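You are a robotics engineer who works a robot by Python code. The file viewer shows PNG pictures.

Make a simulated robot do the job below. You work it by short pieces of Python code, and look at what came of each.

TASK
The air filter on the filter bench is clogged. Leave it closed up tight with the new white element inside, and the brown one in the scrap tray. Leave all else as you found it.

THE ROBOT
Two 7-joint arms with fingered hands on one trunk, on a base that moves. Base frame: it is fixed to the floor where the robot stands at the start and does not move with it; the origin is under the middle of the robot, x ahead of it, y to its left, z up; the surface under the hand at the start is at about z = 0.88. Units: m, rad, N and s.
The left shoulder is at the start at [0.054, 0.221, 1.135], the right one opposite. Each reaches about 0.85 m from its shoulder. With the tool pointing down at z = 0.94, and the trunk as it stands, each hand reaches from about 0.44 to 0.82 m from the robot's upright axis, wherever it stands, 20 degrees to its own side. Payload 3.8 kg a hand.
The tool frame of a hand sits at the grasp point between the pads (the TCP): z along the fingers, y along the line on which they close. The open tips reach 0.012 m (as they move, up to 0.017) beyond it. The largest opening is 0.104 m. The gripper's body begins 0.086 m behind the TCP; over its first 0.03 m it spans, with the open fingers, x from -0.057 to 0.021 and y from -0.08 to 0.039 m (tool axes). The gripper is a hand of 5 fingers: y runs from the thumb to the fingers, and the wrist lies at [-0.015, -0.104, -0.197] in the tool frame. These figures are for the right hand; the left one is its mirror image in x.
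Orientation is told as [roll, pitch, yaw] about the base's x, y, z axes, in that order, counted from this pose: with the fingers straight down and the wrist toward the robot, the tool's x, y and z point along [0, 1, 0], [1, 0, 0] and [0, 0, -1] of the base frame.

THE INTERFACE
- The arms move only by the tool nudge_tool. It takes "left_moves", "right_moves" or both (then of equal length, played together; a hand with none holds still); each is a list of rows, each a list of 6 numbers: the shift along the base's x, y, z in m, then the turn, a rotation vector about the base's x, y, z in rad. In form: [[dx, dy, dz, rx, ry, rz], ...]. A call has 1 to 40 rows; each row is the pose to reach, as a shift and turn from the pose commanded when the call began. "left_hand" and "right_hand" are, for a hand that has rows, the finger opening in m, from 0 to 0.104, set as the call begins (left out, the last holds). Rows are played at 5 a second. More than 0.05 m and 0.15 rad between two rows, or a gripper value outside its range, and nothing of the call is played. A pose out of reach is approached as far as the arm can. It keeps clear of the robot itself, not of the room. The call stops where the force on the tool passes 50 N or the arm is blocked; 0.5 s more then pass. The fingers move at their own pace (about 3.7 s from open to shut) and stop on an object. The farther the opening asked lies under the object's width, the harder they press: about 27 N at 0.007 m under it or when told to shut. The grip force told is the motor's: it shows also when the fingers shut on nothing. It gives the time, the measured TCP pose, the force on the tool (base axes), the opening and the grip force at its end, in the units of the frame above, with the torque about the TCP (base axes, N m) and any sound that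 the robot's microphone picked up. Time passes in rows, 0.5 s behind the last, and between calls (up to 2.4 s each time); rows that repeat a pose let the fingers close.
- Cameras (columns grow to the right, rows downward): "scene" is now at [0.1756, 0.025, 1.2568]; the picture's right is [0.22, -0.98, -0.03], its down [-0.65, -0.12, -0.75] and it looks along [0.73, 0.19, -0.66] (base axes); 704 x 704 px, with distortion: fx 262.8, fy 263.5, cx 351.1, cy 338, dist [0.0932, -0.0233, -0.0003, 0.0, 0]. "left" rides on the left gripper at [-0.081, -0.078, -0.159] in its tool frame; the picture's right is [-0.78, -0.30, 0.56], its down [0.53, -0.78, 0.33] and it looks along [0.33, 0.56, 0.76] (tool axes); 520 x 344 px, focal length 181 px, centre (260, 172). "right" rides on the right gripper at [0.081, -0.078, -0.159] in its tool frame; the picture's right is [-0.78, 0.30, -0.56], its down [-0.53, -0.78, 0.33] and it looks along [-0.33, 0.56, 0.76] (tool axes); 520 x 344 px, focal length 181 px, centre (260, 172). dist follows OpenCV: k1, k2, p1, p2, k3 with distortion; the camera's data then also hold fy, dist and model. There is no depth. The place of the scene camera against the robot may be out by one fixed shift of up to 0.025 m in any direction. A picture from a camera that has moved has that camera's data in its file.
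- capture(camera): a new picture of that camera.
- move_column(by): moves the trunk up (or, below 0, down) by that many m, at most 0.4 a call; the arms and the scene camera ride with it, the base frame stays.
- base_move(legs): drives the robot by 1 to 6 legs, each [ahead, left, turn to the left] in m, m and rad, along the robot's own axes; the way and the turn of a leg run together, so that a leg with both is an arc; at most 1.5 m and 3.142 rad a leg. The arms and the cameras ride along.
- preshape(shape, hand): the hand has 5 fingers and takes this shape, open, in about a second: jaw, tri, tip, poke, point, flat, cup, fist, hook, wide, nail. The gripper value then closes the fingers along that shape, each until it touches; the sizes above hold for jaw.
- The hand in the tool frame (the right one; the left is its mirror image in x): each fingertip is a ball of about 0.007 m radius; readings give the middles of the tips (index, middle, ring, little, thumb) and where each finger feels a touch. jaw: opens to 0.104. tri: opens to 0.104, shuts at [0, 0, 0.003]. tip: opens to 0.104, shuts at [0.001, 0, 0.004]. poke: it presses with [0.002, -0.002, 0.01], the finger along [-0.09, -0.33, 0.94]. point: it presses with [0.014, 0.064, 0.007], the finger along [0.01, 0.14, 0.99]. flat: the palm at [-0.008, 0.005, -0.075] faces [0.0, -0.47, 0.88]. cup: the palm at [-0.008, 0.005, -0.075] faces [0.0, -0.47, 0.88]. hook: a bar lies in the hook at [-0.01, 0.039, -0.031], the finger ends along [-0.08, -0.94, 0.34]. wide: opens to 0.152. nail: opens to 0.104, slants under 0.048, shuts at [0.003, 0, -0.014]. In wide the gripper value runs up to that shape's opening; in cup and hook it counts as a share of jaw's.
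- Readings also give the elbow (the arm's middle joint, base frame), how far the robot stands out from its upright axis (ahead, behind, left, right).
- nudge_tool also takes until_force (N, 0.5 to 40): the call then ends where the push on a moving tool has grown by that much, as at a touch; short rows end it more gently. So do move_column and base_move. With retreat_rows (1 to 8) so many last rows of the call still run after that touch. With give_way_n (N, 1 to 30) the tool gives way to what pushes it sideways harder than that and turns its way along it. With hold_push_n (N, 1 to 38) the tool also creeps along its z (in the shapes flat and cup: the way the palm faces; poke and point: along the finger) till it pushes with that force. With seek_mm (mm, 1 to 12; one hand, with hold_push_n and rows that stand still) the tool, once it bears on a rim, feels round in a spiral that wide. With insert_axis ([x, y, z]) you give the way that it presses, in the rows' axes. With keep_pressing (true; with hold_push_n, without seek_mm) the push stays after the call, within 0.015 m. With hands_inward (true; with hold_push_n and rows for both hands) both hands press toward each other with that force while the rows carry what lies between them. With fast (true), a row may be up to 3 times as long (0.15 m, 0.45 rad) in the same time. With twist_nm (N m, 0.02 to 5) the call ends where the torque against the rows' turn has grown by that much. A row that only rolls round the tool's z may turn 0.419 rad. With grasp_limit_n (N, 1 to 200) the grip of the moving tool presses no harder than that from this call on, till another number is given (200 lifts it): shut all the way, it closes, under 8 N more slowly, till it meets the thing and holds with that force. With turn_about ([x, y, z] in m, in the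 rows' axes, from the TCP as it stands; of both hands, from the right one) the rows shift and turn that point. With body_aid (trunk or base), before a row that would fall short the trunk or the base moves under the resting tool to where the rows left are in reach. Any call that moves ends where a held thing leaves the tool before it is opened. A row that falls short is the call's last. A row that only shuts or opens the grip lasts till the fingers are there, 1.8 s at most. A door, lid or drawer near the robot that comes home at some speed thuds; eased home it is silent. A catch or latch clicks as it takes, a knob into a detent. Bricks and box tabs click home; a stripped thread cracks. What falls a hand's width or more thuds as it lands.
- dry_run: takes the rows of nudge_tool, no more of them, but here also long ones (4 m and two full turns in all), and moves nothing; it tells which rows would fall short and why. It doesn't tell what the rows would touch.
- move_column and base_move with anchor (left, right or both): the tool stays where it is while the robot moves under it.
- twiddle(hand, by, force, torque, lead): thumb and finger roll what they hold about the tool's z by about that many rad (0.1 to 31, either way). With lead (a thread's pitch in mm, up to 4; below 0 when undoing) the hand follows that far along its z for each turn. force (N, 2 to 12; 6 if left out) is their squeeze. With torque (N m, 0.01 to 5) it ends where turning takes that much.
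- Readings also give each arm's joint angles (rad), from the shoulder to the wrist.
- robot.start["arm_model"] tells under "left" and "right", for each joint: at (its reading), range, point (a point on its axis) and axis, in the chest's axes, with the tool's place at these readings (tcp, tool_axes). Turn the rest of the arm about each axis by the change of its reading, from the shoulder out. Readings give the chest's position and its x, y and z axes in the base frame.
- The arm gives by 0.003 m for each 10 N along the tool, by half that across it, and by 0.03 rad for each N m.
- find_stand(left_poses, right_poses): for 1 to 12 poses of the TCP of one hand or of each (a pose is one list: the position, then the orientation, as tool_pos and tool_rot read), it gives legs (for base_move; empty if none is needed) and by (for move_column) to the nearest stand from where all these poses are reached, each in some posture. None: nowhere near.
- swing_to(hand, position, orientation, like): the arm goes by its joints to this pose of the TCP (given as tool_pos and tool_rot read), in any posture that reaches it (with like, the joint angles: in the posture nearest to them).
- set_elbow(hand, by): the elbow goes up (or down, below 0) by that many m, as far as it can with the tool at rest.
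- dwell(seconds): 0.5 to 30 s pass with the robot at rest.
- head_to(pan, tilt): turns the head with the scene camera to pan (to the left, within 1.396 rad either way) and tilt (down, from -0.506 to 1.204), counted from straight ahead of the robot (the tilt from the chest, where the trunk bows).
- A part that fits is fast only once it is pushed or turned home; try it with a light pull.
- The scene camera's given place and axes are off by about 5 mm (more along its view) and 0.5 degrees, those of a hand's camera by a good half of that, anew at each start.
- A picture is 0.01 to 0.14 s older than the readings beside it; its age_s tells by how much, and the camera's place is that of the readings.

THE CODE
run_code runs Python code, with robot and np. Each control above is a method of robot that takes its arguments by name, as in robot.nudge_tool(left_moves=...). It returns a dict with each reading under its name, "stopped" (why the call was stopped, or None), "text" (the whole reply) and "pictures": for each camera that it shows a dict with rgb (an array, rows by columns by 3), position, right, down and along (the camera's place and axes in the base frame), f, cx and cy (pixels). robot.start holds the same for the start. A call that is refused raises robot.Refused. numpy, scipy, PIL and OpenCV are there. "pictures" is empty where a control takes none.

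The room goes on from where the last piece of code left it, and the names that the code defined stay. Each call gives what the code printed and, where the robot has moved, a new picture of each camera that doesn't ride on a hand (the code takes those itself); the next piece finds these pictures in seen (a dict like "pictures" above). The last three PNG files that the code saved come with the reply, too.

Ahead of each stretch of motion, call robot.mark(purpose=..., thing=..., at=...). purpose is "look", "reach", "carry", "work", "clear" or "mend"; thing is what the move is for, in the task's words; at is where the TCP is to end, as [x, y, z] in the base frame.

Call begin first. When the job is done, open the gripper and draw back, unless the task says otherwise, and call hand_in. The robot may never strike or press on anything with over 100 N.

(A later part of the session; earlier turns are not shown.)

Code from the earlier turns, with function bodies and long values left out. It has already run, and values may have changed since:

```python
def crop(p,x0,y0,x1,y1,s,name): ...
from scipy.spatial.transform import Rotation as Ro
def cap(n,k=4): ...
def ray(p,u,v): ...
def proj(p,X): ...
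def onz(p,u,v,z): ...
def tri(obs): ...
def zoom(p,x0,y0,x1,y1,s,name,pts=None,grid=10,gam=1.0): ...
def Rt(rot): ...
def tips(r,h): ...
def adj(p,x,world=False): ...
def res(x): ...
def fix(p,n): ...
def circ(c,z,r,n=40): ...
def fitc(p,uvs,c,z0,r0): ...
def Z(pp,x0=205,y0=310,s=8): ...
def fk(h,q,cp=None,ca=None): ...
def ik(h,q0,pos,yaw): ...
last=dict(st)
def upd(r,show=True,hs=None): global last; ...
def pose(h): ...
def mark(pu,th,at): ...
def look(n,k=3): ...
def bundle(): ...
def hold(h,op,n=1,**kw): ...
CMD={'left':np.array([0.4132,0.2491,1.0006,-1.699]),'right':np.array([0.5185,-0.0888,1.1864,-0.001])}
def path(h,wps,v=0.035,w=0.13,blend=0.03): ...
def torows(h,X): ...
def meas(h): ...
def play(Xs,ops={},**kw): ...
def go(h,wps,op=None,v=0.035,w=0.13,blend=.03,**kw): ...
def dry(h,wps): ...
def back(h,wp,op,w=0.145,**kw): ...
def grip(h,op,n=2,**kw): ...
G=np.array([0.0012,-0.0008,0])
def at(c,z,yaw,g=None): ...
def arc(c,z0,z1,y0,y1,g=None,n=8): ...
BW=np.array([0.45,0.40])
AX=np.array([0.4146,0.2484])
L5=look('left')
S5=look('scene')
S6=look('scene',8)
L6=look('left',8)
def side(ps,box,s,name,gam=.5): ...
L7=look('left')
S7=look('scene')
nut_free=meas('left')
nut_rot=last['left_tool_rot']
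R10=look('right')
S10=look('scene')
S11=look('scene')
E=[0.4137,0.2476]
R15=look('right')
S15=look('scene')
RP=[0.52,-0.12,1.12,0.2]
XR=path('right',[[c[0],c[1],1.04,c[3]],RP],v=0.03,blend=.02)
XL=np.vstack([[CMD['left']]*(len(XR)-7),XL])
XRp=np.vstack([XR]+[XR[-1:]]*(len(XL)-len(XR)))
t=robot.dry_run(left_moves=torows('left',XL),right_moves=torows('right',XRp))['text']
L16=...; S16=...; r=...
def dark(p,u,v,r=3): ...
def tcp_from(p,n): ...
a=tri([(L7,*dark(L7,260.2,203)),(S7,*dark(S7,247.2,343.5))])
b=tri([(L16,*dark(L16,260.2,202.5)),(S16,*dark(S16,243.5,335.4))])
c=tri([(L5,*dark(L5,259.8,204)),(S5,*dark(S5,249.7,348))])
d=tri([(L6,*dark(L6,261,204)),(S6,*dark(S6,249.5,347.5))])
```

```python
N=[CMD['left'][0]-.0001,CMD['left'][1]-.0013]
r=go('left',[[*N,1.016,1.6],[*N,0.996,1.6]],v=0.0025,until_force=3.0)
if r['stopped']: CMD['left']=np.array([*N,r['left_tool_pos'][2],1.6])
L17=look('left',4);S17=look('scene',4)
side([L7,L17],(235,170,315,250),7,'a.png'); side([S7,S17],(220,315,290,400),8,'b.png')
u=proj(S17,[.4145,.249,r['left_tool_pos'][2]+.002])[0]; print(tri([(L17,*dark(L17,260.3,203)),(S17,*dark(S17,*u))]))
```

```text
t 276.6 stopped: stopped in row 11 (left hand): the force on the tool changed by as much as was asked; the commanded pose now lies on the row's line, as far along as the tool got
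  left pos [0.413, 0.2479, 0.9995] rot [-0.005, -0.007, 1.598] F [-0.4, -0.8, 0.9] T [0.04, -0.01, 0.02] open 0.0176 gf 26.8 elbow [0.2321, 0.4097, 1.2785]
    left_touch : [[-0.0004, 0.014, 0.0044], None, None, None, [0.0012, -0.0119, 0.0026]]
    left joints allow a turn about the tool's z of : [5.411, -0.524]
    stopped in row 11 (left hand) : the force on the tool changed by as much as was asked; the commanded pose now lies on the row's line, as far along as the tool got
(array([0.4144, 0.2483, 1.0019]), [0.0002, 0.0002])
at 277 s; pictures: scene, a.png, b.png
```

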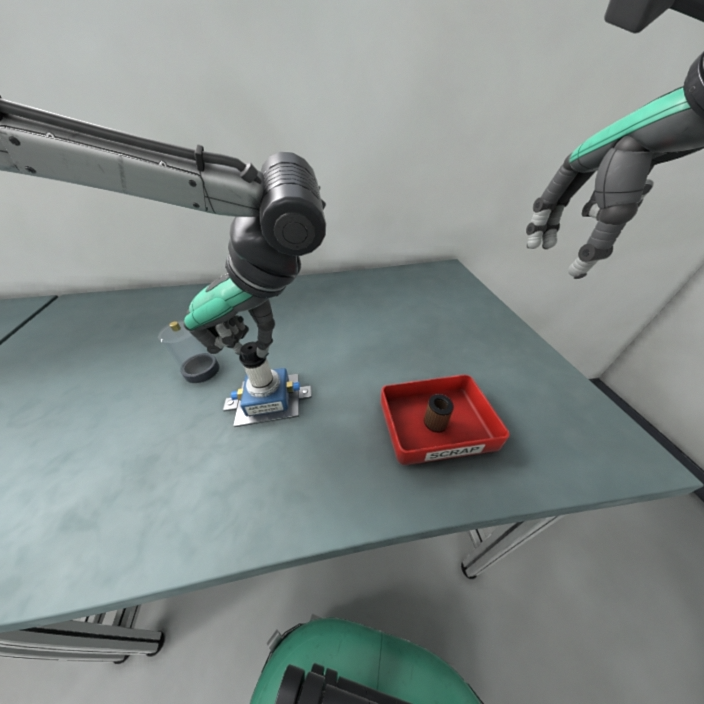

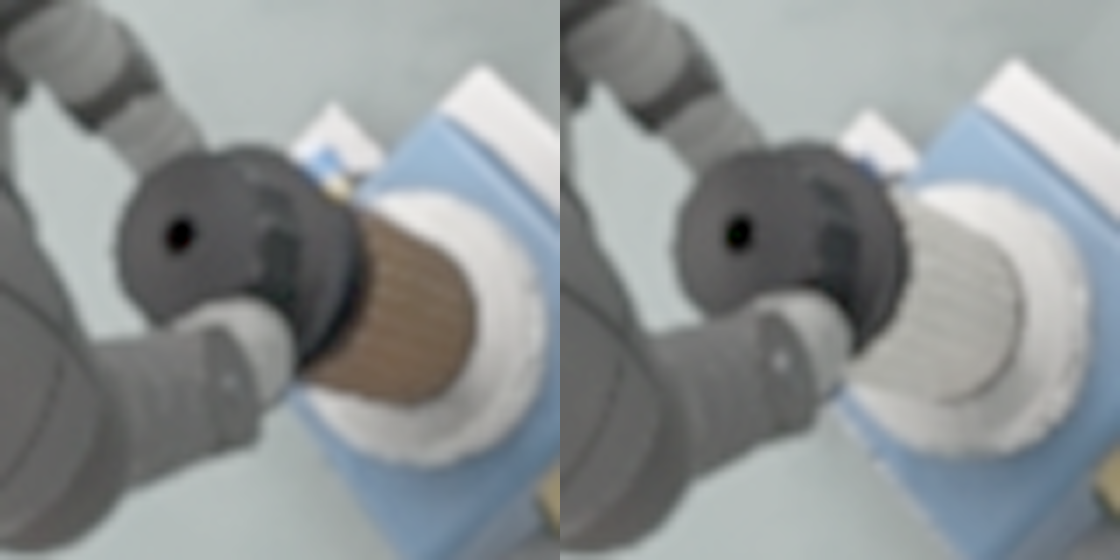

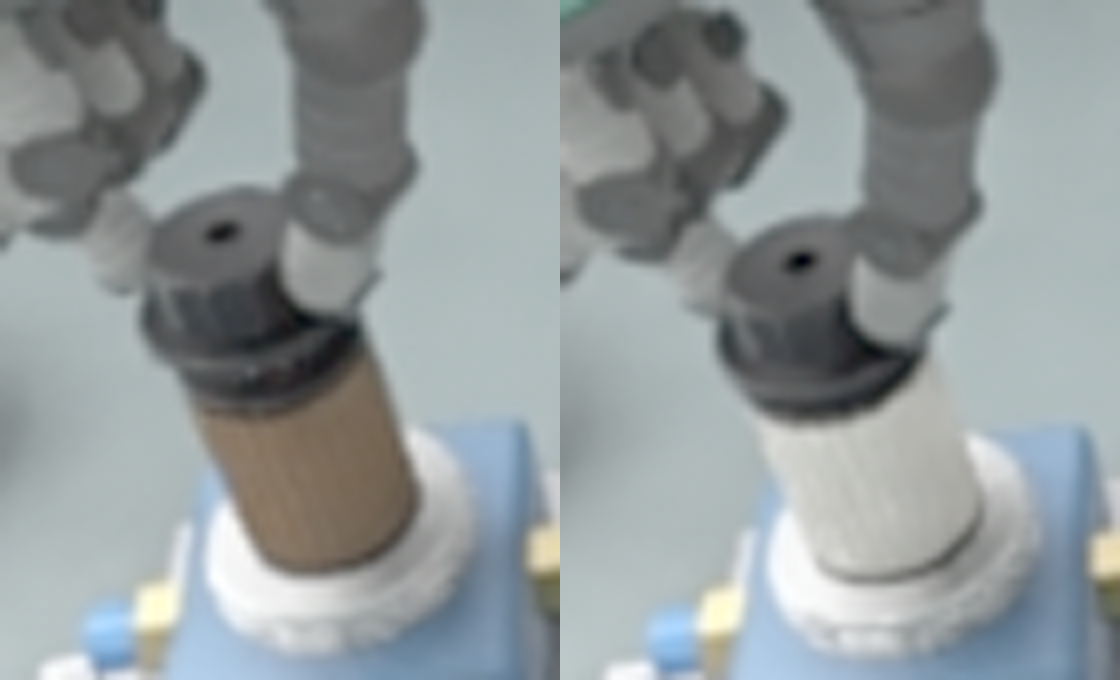

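```python
NA=np.array([0.4147,0.2480]); g0=np.zeros(3)
z0=CMD['left'][2]
W=[[*NA,z0-.0007,1.2],[*NA,z0-.0014,-2.6]]
print(dry('left',path('left',W,w=.14)))
mark('work','retainer nut',[*NA,0.9955])
r=go('left',W,w=0.14,op=0.0,grasp_limit_n=10,twist_nm=0.15); print(r['left_fingertips'])
def nutlook(ref=None):
    L=look('left',4);S=look('scene',4)
    u=proj(L,[.4145,.2485,last['left_tool_pos'][2]+.002])[0]; d=dark(L,*u); d=dark(L,*d)
    o,v=ray(L,*d); t=-(o[:2]-[.4145,.2485])@v[:2]/(v[:2]@v[:2]); print('hole px',np.round(d,1),'on axis',o+t*v)
    zoom(L,225,160,325,250,8,'a.png',gam=.6); zoom(S,205,305,305,405,8,'b.png',gam=.6); return L,S
L18,S18=nutlook()
```

```text
every row is in reach
t 283.5 stopped: None
  left pos [0.4153, 0.2468, 0.9985] rot [-0.004, -0.003, -2.6] F [1.2, -0.9, 0.8] T [0.0, 0.03, 0.04] open 0.0214 gf 10.1 elbow [0.223, 0.448, 1.2105]
    left_touch : [[-0.0013, 0.0132, 0.0029], None, None, None, [-0.0004, -0.0134, 0.0038]]
    left joints allow a turn about the tool's z of : [1.222, -4.712]
[[-0.0011, 0.018, 0.0041], [0.0081, -0.0029, -0.0595], [0.0255, -0.0037, -0.0648], [0.0374, -0.0054, -0.0705], [-0.0003, -0.0179, 0.0031]]
hole px [260.8 202.9] on axis [0.4146 0.2485 1.0022]
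at 284 s; pictures: scene, a.png, b.png
```

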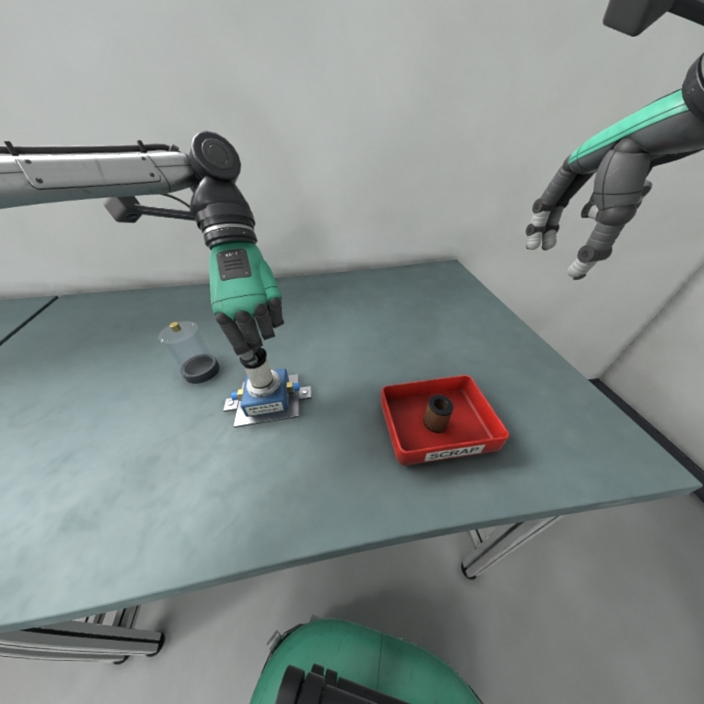

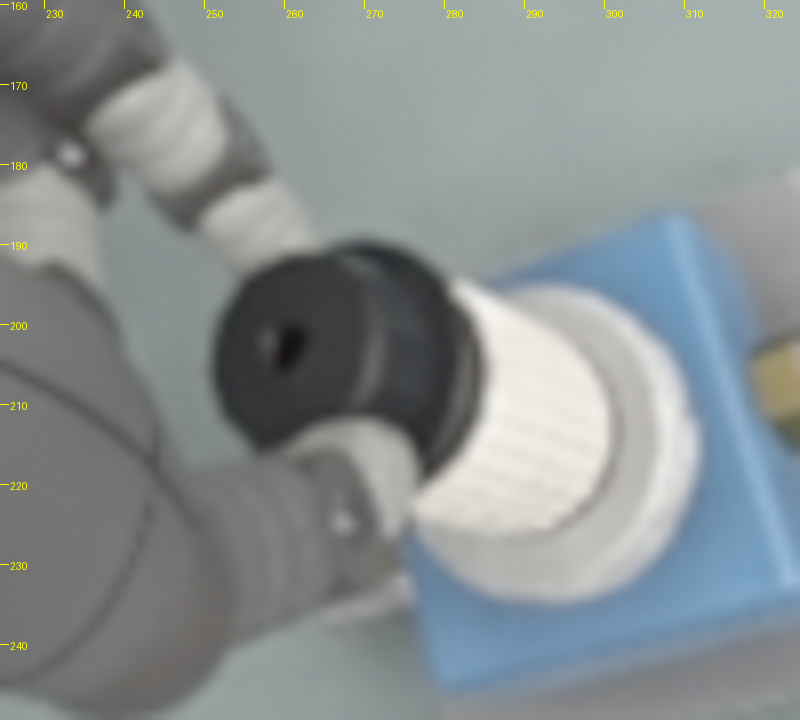

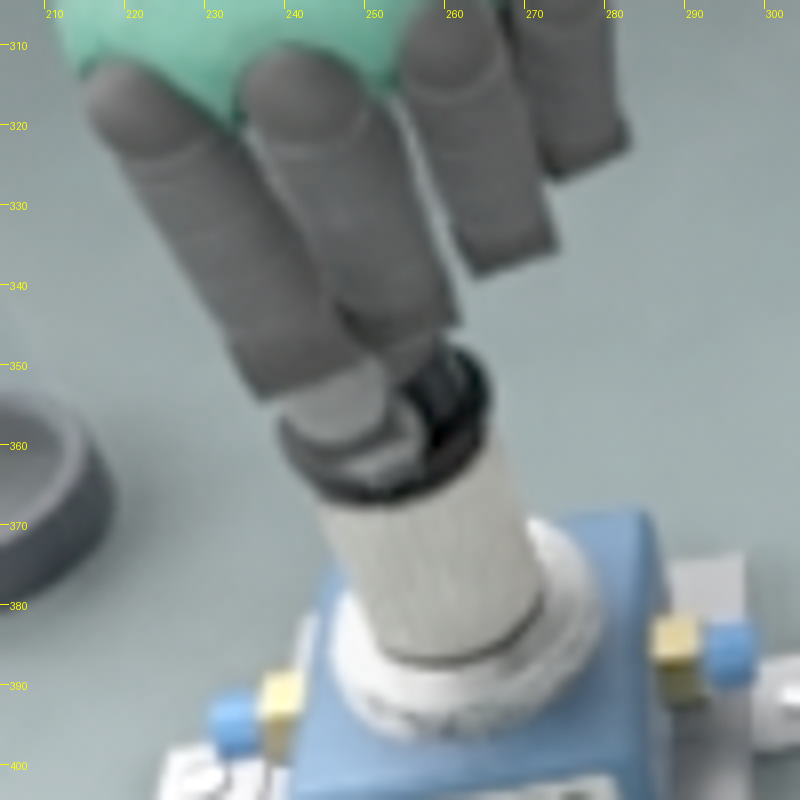

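```python
zn=0.9987; ntot=4.2
def nutstroke(z,tw=0.15,f=10):
    r=back('left',[*NA,z,1.6],0.04)
    if r['stopped']: return r
    r=grip('left',0.0,1,grasp_limit_n=f)
    return go('left',[[*NA,z-.0011,-2.6]],w=0.14,twist_nm=tw)
for i in range(2):
    r=nutstroke(zn); ntot+=1.6-r['left_tool_rot'][2]; zn-=.00067
    if r['stopped']: break
print(ntot)
L19,S19=nutlook(); side([S18,S19],(228,335,283,400),10,'c.png')
```

```text
t 291.7 stopped: None
  left pos [0.414, 0.2478, 1.0006] rot [-0.002, -0.003, 1.607] F [-0.1, -0.1, 0.1] T [0.04, -0.01, 0.0] open 0.0399 gf 0.1 elbow [0.2346, 0.4181, 1.2629]
    left joints allow a turn about the tool's z of : [5.411, -0.524]
t 294.0 stopped: None
  left pos [0.4142, 0.2481, 1.0004] rot [0.0, -0.001, 1.605] F [-0.5, 2.4, 0.8] T [0.06, -0.03, -0.02] open 0.0203 gf 9.6 elbow [0.2346, 0.4181, 1.2629]
    left_mean force : [-0.24, 0.8, -0.09]
    left_touch : [[-0.0004, 0.0128, 0.0037], None, None, None, [-0.0001, -0.0138, 0.003]]
    right_mean force : [0.12, -0.13, 0.09]
    left joints allow a turn about the tool's z of : [5.411, -0.524]
t 301.0 stopped: None
  left pos [0.413, 0.2476, 0.9984] rot [-0.007, -0.002, -2.599] F [-1.4, 0.0, 0.1] T [0.03, -0.01, 0.04] open 0.0208 gf 10.0 elbow [0.2241, 0.449, 1.2092]
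    left_touch : [[0.0001, 0.0129, 0.0036], None, None, None, [0.0002, -0.013, 0.0023]]
    left joints allow a turn about the tool's z of : [1.222, -4.712]
t 309.3 stopped: None
  left pos [0.4147, 0.2473, 0.9997] rot [-0.006, -0.001, 1.6] F [-0.1, 0.4, 1.3] T [0.01, 0.01, 0.0] open 0.0398 gf 0.1 elbow [0.2308, 0.4189, 1.2684]
    left joints allow a turn about the tool's z of : [5.411, -0.524]
t 311.6 stopped: None
  left pos [0.4159, 0.2478, 0.999] rot [-0.008, -0.001, 1.601] F [-0.6, 0.1, 2.7] T [0.0, -0.04, 0.04] open 0.0222 gf 9.7 elbow [0.2336, 0.4156, 1.2652]
    left_mean force : [-0.2, 0.45, 0.09]
    left_touch : [[-0.0012, 0.0139, 0.0045], None, None, None, [0.0003, -0.012, 0.0014]]
    right_mean force : [0.16, -0.01, 0.19]
    left joints allow a turn about the tool's z of : [5.411, -0.524]
t 318.4 stopped: None
  left pos [0.415, 0.2479, 0.9969] rot [-0.008, -0.004, -2.597] F [-1.2, 0.9, 0.2] T [0.01, 0.03, 0.05] open 0.0227 gf 9.5 elbow [0.2253, 0.4493, 1.2127]
    left_touch : [[-0.001, 0.0128, 0.0041], None, None, None, [-0.0007, -0.013, 0.0018]]
    left joints allow a turn about the tool's z of : [1.222, -4.712]
12.596
hole px [260.5 204. ] on axis [0.4156 0.2482 0.9999]
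at 318 s; pictures: scene, a.png, b.png, c.png
```

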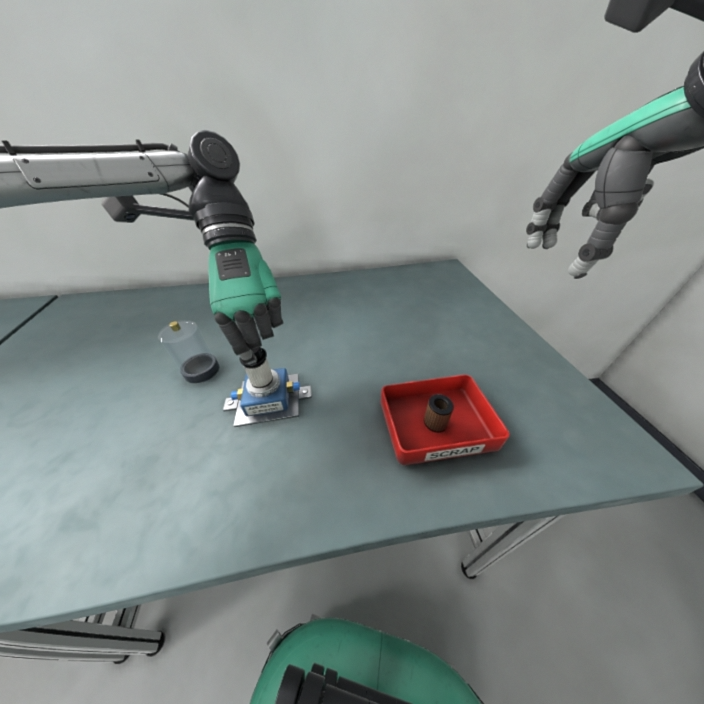

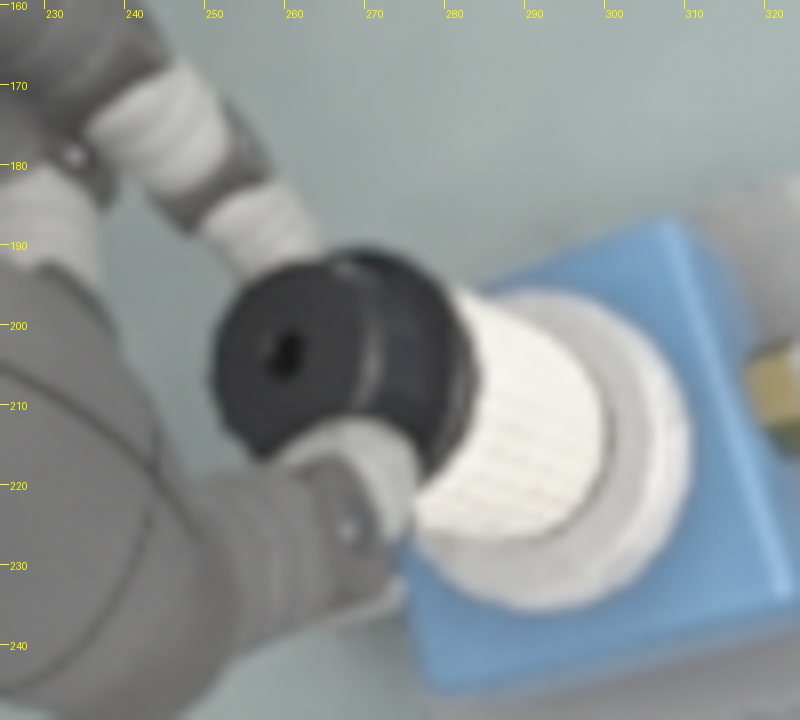

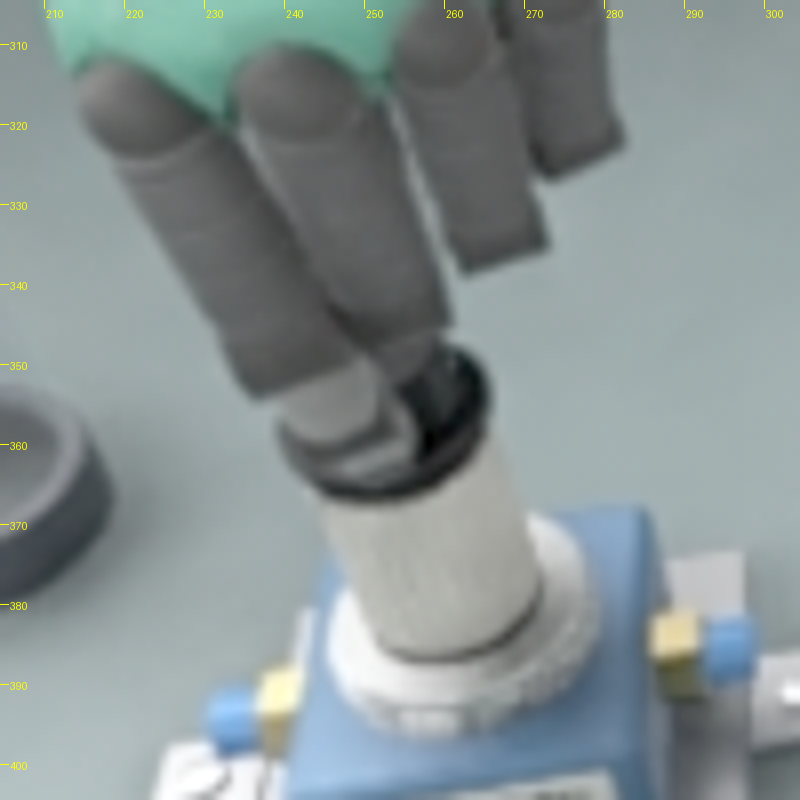

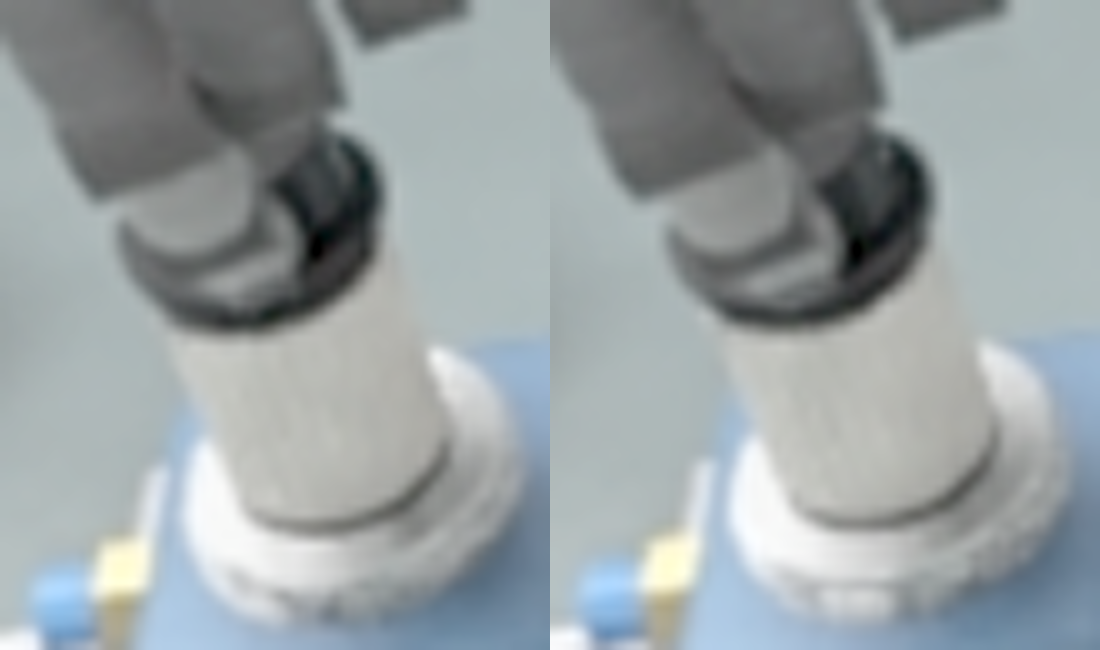

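```python
zn-=0.0005
for i in range(3):
    r=nutstroke(zn,tw=0.14,f=12); ntot+=1.6-r['left_tool_rot'][2]; zn-=.00067
    if r['stopped'] or r['left_ft_torque'][2]>0.1: break
print(ntot)
L20,S20=nutlook(); side([S19,S20],(228,335,283,400),10,'c.png')
```

```text
t 326.5 stopped: None
  left pos [0.4157, 0.2482, 0.9969] rot [-0.005, -0.002, 1.6] F [0.0, 0.3, -0.4] T [0.02, -0.03, 0.0] open 0.0398 gf 0.1 elbow [0.2344, 0.4203, 1.2584]
    left joints allow a turn about the tool's z of : [5.411, -0.524]
t 328.0 stopped: None
  left pos [0.4157, 0.2485, 0.9968] rot [-0.005, -0.004, 1.599] F [0.3, 0.9, -0.8] T [0.0, 0.06, -0.03] open 0.0179 gf 12.3 elbow [0.2344, 0.4203, 1.2584]
    left_mean force : [0.32, 0.2, 0.11]
    left_touch : [[-0.0003, 0.0126, 0.0044], None, None, None, [-0.0005, -0.0124, 0.0032]]
    right_mean force : [-0.04, 0.1, 0.17]
    left joints allow a turn about the tool's z of : [5.411, -0.524]
t 334.9 stopped: None
  left pos [0.4143, 0.2486, 0.996] rot [-0.003, -0.005, -2.596] F [-1.7, 0.9, -0.1] T [-0.01, 0.05, 0.0] open 0.0193 gf 11.9 elbow [0.2244, 0.4467, 1.2136]
    left_touch : [[-0.0006, 0.0137, 0.0056], None, None, None, [0.0002, -0.0126, 0.0032]]
    left joints allow a turn about the tool's z of : [1.222, -4.712]
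t 343.1 stopped: None
  left pos [0.4162, 0.2479, 0.996] rot [-0.006, -0.004, 1.604] F [0.6, 0.0, 0.3] T [0.0, -0.02, -0.02] open 0.0383 gf 0.1 elbow [0.2349, 0.4169, 1.2621]
    left joints allow a turn about the tool's z of : [5.411, -0.524]
t 344.6 stopped: None
  left pos [0.4157, 0.2496, 0.996] rot [-0.006, -0.006, 1.603] F [0.2, 2.0, 1.2] T [0.04, 0.01, -0.02] open 0.0183 gf 11.8 elbow [0.2341, 0.4185, 1.2616]
    left_mean force : [0.46, 1.19, 0.26]
    left_touch : [[0.0, 0.0136, 0.0058], None, None, None, [0.0, -0.0139, 0.0026]]
    right_mean force : [0.05, -0.08, 0.01]
    left joints allow a turn about the tool's z of : [5.411, -0.524]
t 351.7 stopped: None
  left pos [0.4137, 0.2465, 0.9949] rot [-0.004, -0.005, -2.602] F [-3.8, 0.8, 0.7] T [-0.05, 0.13, 0.02] open 0.0184 gf 12.1 elbow [0.2302, 0.4493, 1.2103]
    left_touch : [[-0.0001, 0.0132, 0.0058], None, None, None, [-0.0004, -0.0136, 0.0014]]
    left joints allow a turn about the tool's z of : [1.222, -4.712]
t 360.6 stopped: None
  left pos [0.4149, 0.2479, 0.9963] rot [-0.006, -0.001, 1.599] F [0.1, -0.2, -0.5] T [0.01, -0.03, 0.02] open 0.0418 gf 0.1 elbow [0.2295, 0.418, 1.2602]
    left joints allow a turn about the tool's z of : [5.411, -0.524]
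t 362.6 stopped: None
  left pos [0.415, 0.2479, 0.996] rot [-0.007, 0.0, 1.597] F [0.2, 0.5, 0.3] T [-0.02, -0.02, 0.01] open 0.0231 gf 11.9 elbow [0.2326, 0.4175, 1.2642]
    left_mean force : [-0.12, 0.07, 0.0]
    left_touch : [[0.0001, 0.0126, 0.0045], None, None, None, [0.0006, -0.0132, 0.0009]]
    right_mean force : [-0.04, 0.08, 0.06]
    left joints allow a turn about the tool's z of : [5.411, -0.524]
t 369.6 stopped: None
  left pos [0.4137, 0.2482, 0.9933] rot [-0.005, -0.006, -2.596] F [-2.4, -0.4, 1.1] T [0.0, 0.0, 0.04] open 0.0204 gf 12.1 elbow [0.2279, 0.4506, 1.2104]
    left_touch : [[-0.0006, 0.0131, 0.0036], None, None, None, [-0.0003, -0.0129, 0.0031]]
    left joints allow a turn about the tool's z of : [1.222, -4.712]
25.189999999999998
hole px [259.6 203.8] on axis [0.4153 0.2483 0.9971]
at 370 s; pictures: scene, a.png, b.png, c.png
```

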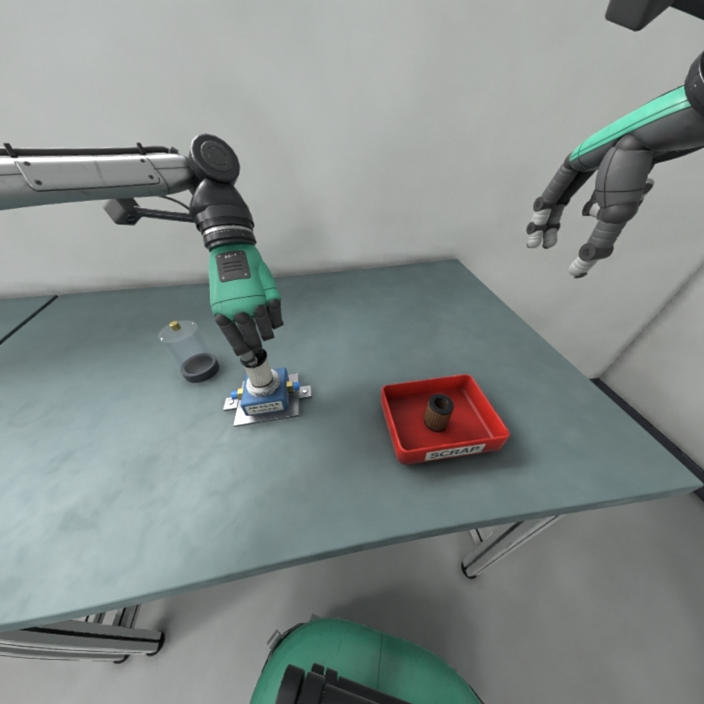

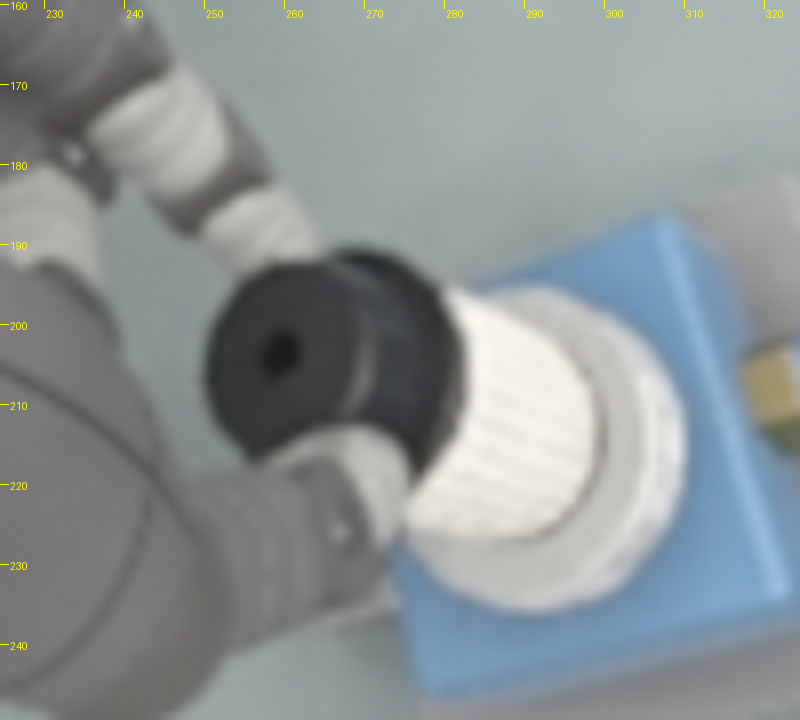

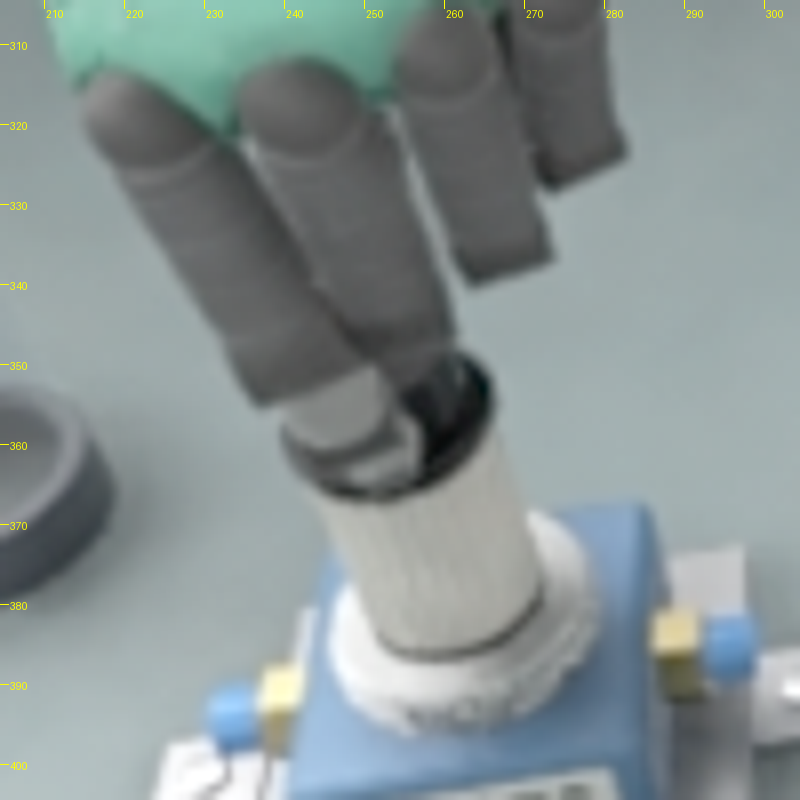

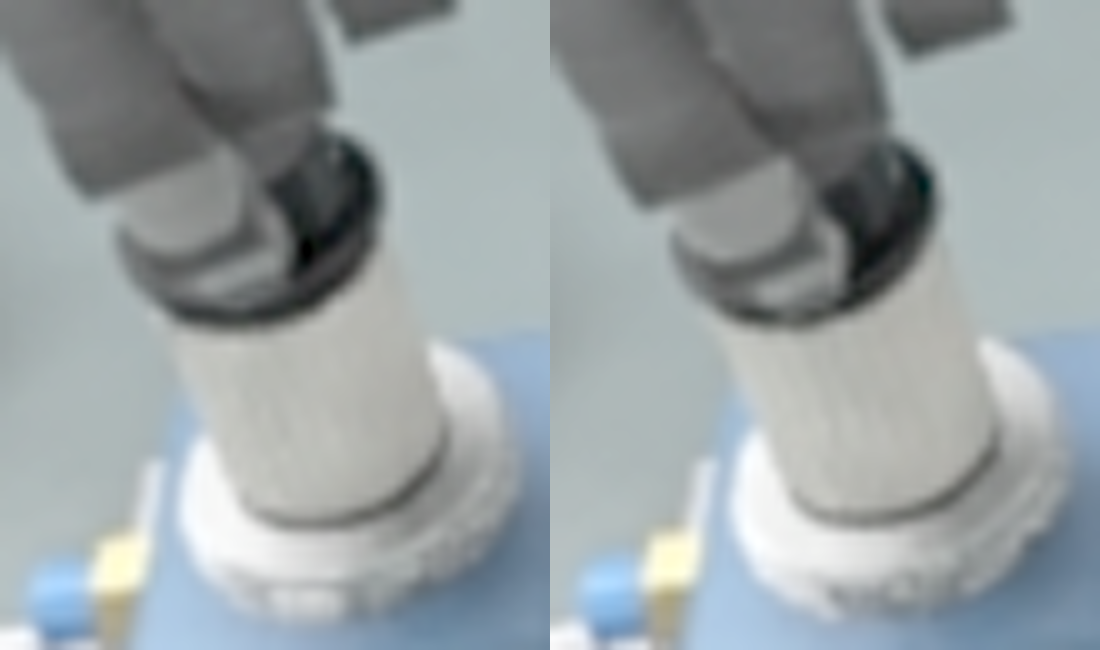

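```python
r=back('left',[*NA,0.9953,0.4],0.04)
r=grip('left',0.0,1,grasp_limit_n=15)
r=go('left',[[*NA,0.9948,-2.3]],w=0.08,twist_nm=0.15); ntot+=0.4-r['left_tool_rot'][2]
print(ntot,r['left_fingertips'])
L21,S21=nutlook()
```

```text
t 375.8 stopped: None
  left pos [0.414, 0.2487, 0.9956] rot [-0.005, -0.001, 0.404] F [-0.1, -1.3, 0.2] T [-0.04, 0.01, 0.0] open 0.0428 gf 0.0 elbow [0.1337, 0.5006, 1.1887]
    left joints allow a turn about the tool's z of : [4.189, -1.571]
t 377.7 stopped: None
  left pos [0.4138, 0.249, 0.9954] rot [-0.004, -0.001, 0.402] F [-0.8, 1.0, 0.4] T [-0.01, 0.01, 0.03] open 0.0246 gf 15.1 elbow [0.1337, 0.5006, 1.1887]
    left_mean force : [-0.09, 0.19, -0.08]
    left_touch : [[-0.0003, 0.0135, 0.0033], None, None, None, [0.0002, -0.0131, 0.0021]]
    right_mean force : [0.08, -0.02, 0.2]
    left joints allow a turn about the tool's z of : [4.189, -1.571]
t 382.6 stopped: stopped in row 18 (left hand): the torque grew by the amount asked; the commanded pose is now the measured one
  left pos [0.4142, 0.2486, 0.9954] rot [-0.005, -0.005, -0.858] F [-1.5, -0.7, 0.0] T [0.01, -0.01, 0.16] open 0.0228 gf 14.8 elbow [0.0846, 0.5136, 1.1454]
    left_touch : [[-0.0008, 0.0128, 0.003], None, None, None, [-0.0022, -0.0132, 0.003]]
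    left joints allow a turn about the tool's z of : [2.967, -2.967]
    stopped in row 18 (left hand) : the torque grew by the amount asked; the commanded pose is now the measured one
26.447999999999997 [[0.0001, 0.0172, 0.004], [0.0082, -0.002, -0.0585], [0.0253, -0.0045, -0.0648], [0.0364, -0.0051, -0.0708], [-0.0015, -0.0181, 0.0035]]
hole px [260.3 204.1] on axis [0.4145 0.2477 0.9965]
at 383 s; pictures: scene, a.png, b.png
```

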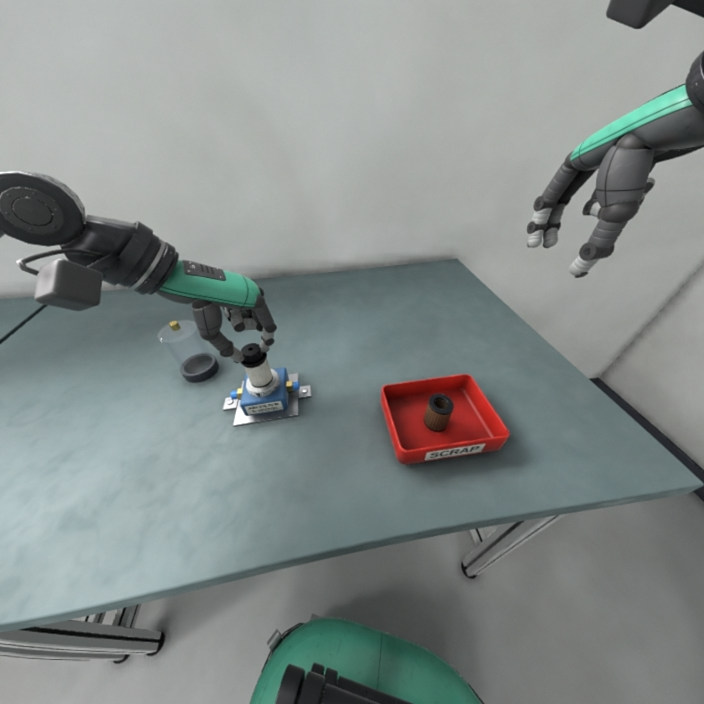

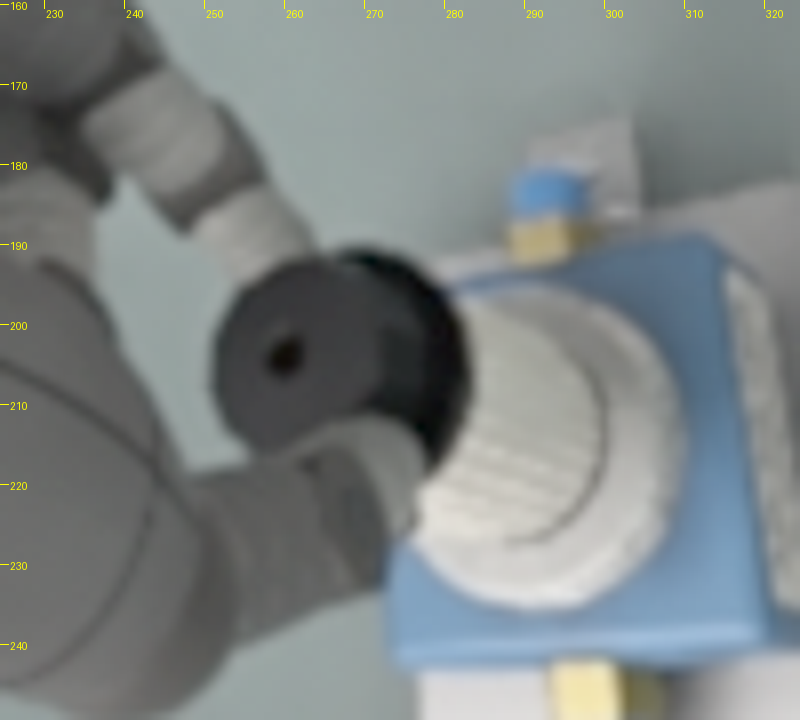

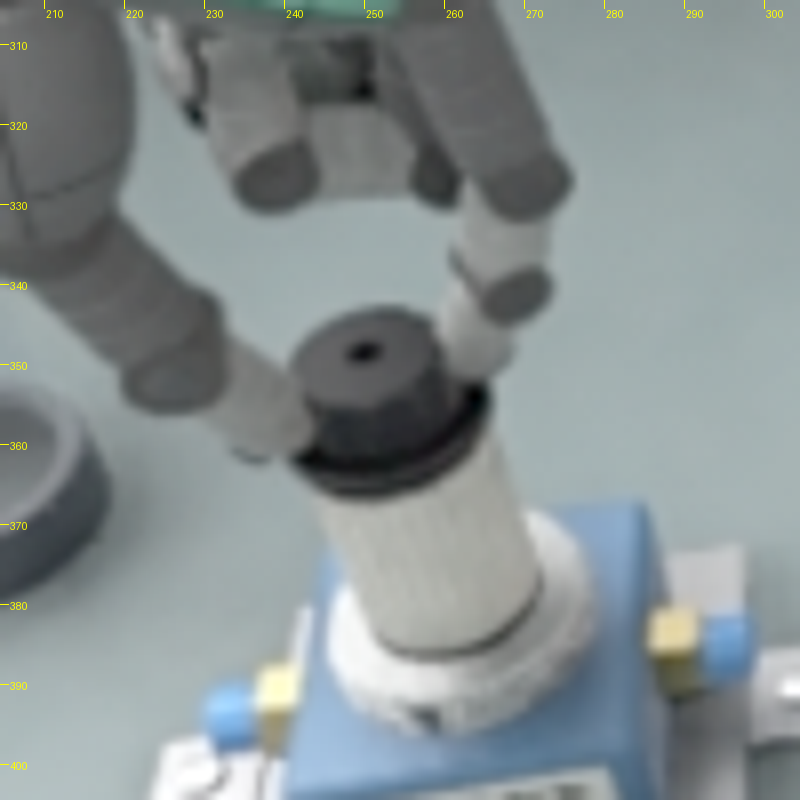

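```python
c=CMD['left'].copy()
r=play({'left':[[*c[:3],c[3]-d] for d in (.03,.06,.09,.12,.15)]},twist_nm=0.08)
print(r['left_fingertips'])
L22,S22=nutlook(); side([S5,S21,S22],(232,335,274,377),10,'c.png',gam=.45)
```

```text
t 384.2 stopped: None
  left pos [0.4144, 0.2489, 0.9951] rot [-0.001, -0.003, -1.006] F [-0.4, -0.3, 1.5] T [0.02, 0.01, 0.25] open 0.0227 gf 15.2 elbow [0.0916, 0.5102, 1.1472]
    left_touch : [[-0.0015, 0.0128, 0.0035], None, None, None, [-0.0013, -0.0127, 0.0033]]
    left joints allow a turn about the tool's z of : [2.793, -3.142]
[[-0.0006, 0.0167, 0.0031], [0.0082, -0.002, -0.0585], [0.0253, -0.0045, -0.0648], [0.0364, -0.0051, -0.0708], [-0.0015, -0.0181, 0.0035]]
hole px [259.7 203.5] on axis [0.4146 0.249  1.0025]
at 384 s; pictures: scene, a.png, b.png, c.png
```

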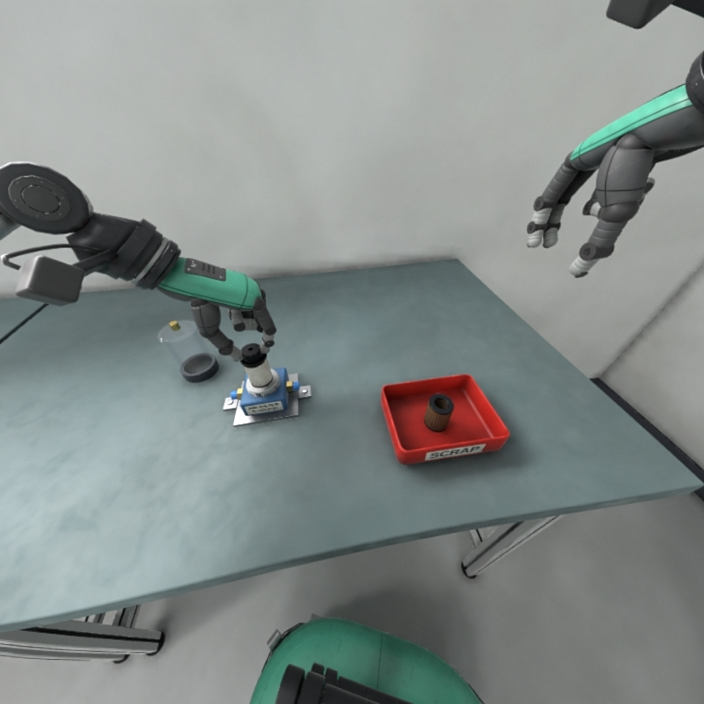

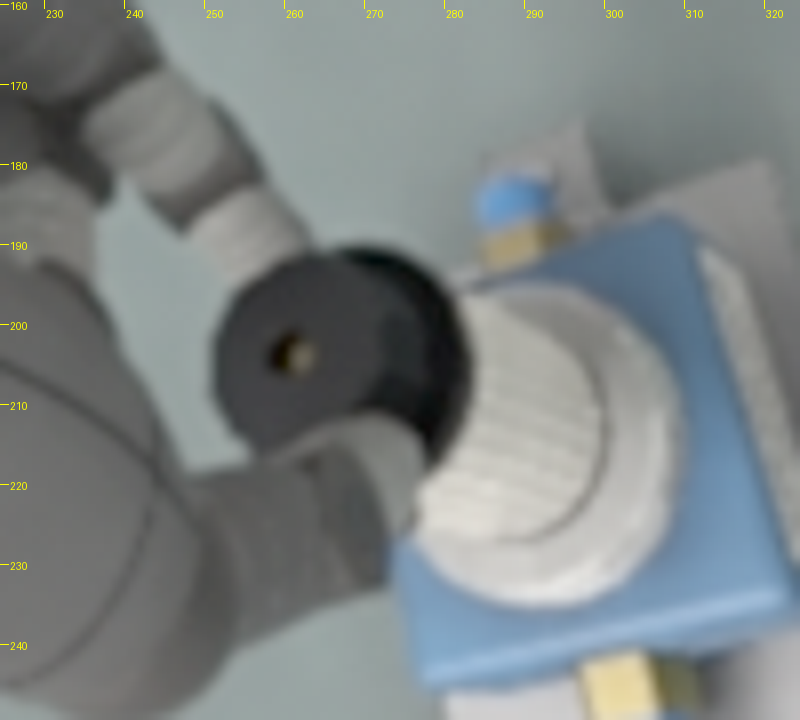

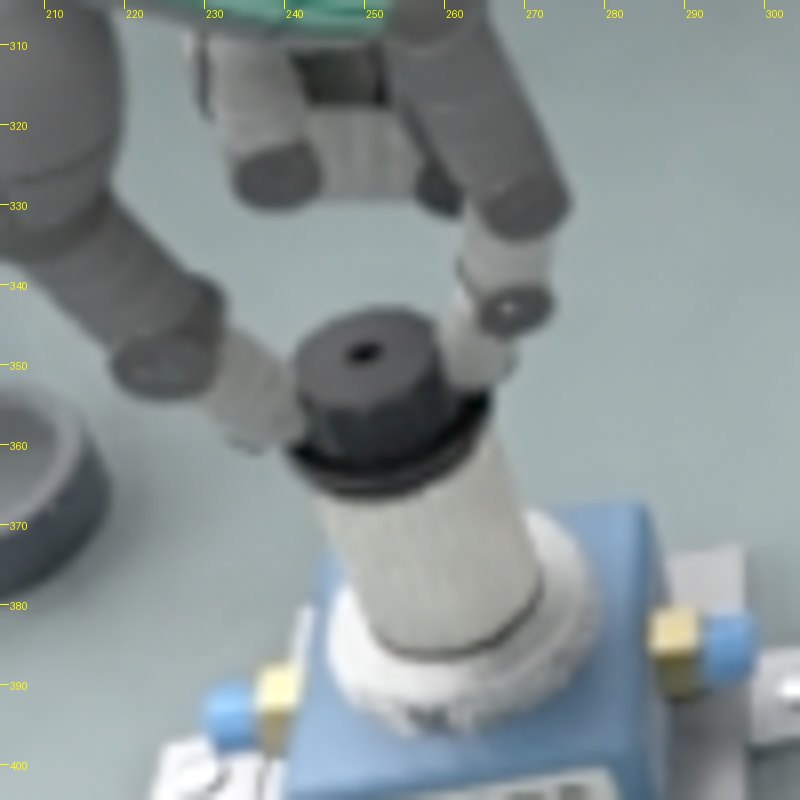

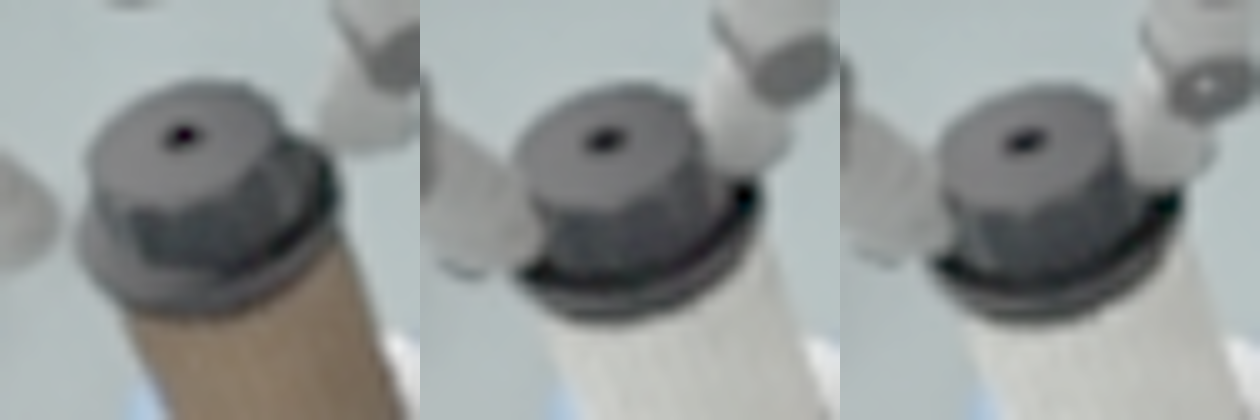

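```python
mark('clear','retainer nut',[*NA,1.04])
r=grip('left',0.04,1,grasp_limit_n=200)
mark('reach','air filter bowl',[*BW,0.9615])
c=CMD['left'].copy()
X=path('left',[[c[0],c[1],1.042,c[3]],[*BW,1.042,0.4],[*BW,1.027,0.4]],v=0.03,blend=0.025)
tilt=np.array([-0.005,-0.004]); Rc=Ro.from_euler('xyz',[*tilt,c[3]]); n=len(X)
rows=[[float(a) for a in (*(x[:3]-c[:3]),*(Ro.from_euler('xyz',[*(tilt*(1-(i+1)/n)),x[3]])*Rc.inv()).as_rotvec())] for i,x in enumerate(X)]
r=upd(robot.nudge_tool(left_moves=rows,left_hand=0.09),hs=['left']); CMD['left']=X[-1].copy()
upd(robot.preshape(shape='tri',hand='left'),hs=['left'])
L23=look('left');S23=look('scene')
BC=BW+(Rt([0,0,.4])@G)[:2]
mod=np.vstack([circ(BC,.9815,.028),circ(BC,.9965,.006,12),circ(BC,.9,.0296),circ(BC,.882,.0296)])
zoom(L23,200,150,360,290,6,'a.png',mod); zoom(S23,145,300,285,430,7,'b.png',mod)
```

```text
t 385.7 stopped: None
  left pos [0.4157, 0.2489, 0.9962] rot [-0.001, -0.004, -1.013] F [0.5, -0.5, -0.2] T [-0.01, 0.0, 0.0] open 0.0406 gf 0.1 elbow [0.0908, 0.5121, 1.1519]
    left_mean force : [-0.14, -0.04, 0.41]
    right_mean force : [-0.11, -0.03, 0.12]
    left joints allow a turn about the tool's z of : [2.793, -3.142]
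t 389.1 stopped: None
  left pos [0.4518, 0.3994, 1.0274] rot [0.005, 0.006, 0.396] F [-0.7, 0.4, -0.5] T [0.01, -0.01, 0.02] open 0.0896 gf 0.0 elbow [0.0663, 0.5139, 1.1406]
    left joints allow a turn about the tool's z of : [3.316, -2.269]
t 390.0 stopped: None
  left pos [0.4518, 0.3994, 1.0273] rot [0.005, 0.006, 0.394] F [0.1, 0.0, -0.4] T [0.01, 0.02, -0.01] open 0.0962 gf 0.0 elbow [0.0663, 0.5139, 1.1406]
at 390 s; pictures: scene, a.png, b.png
```

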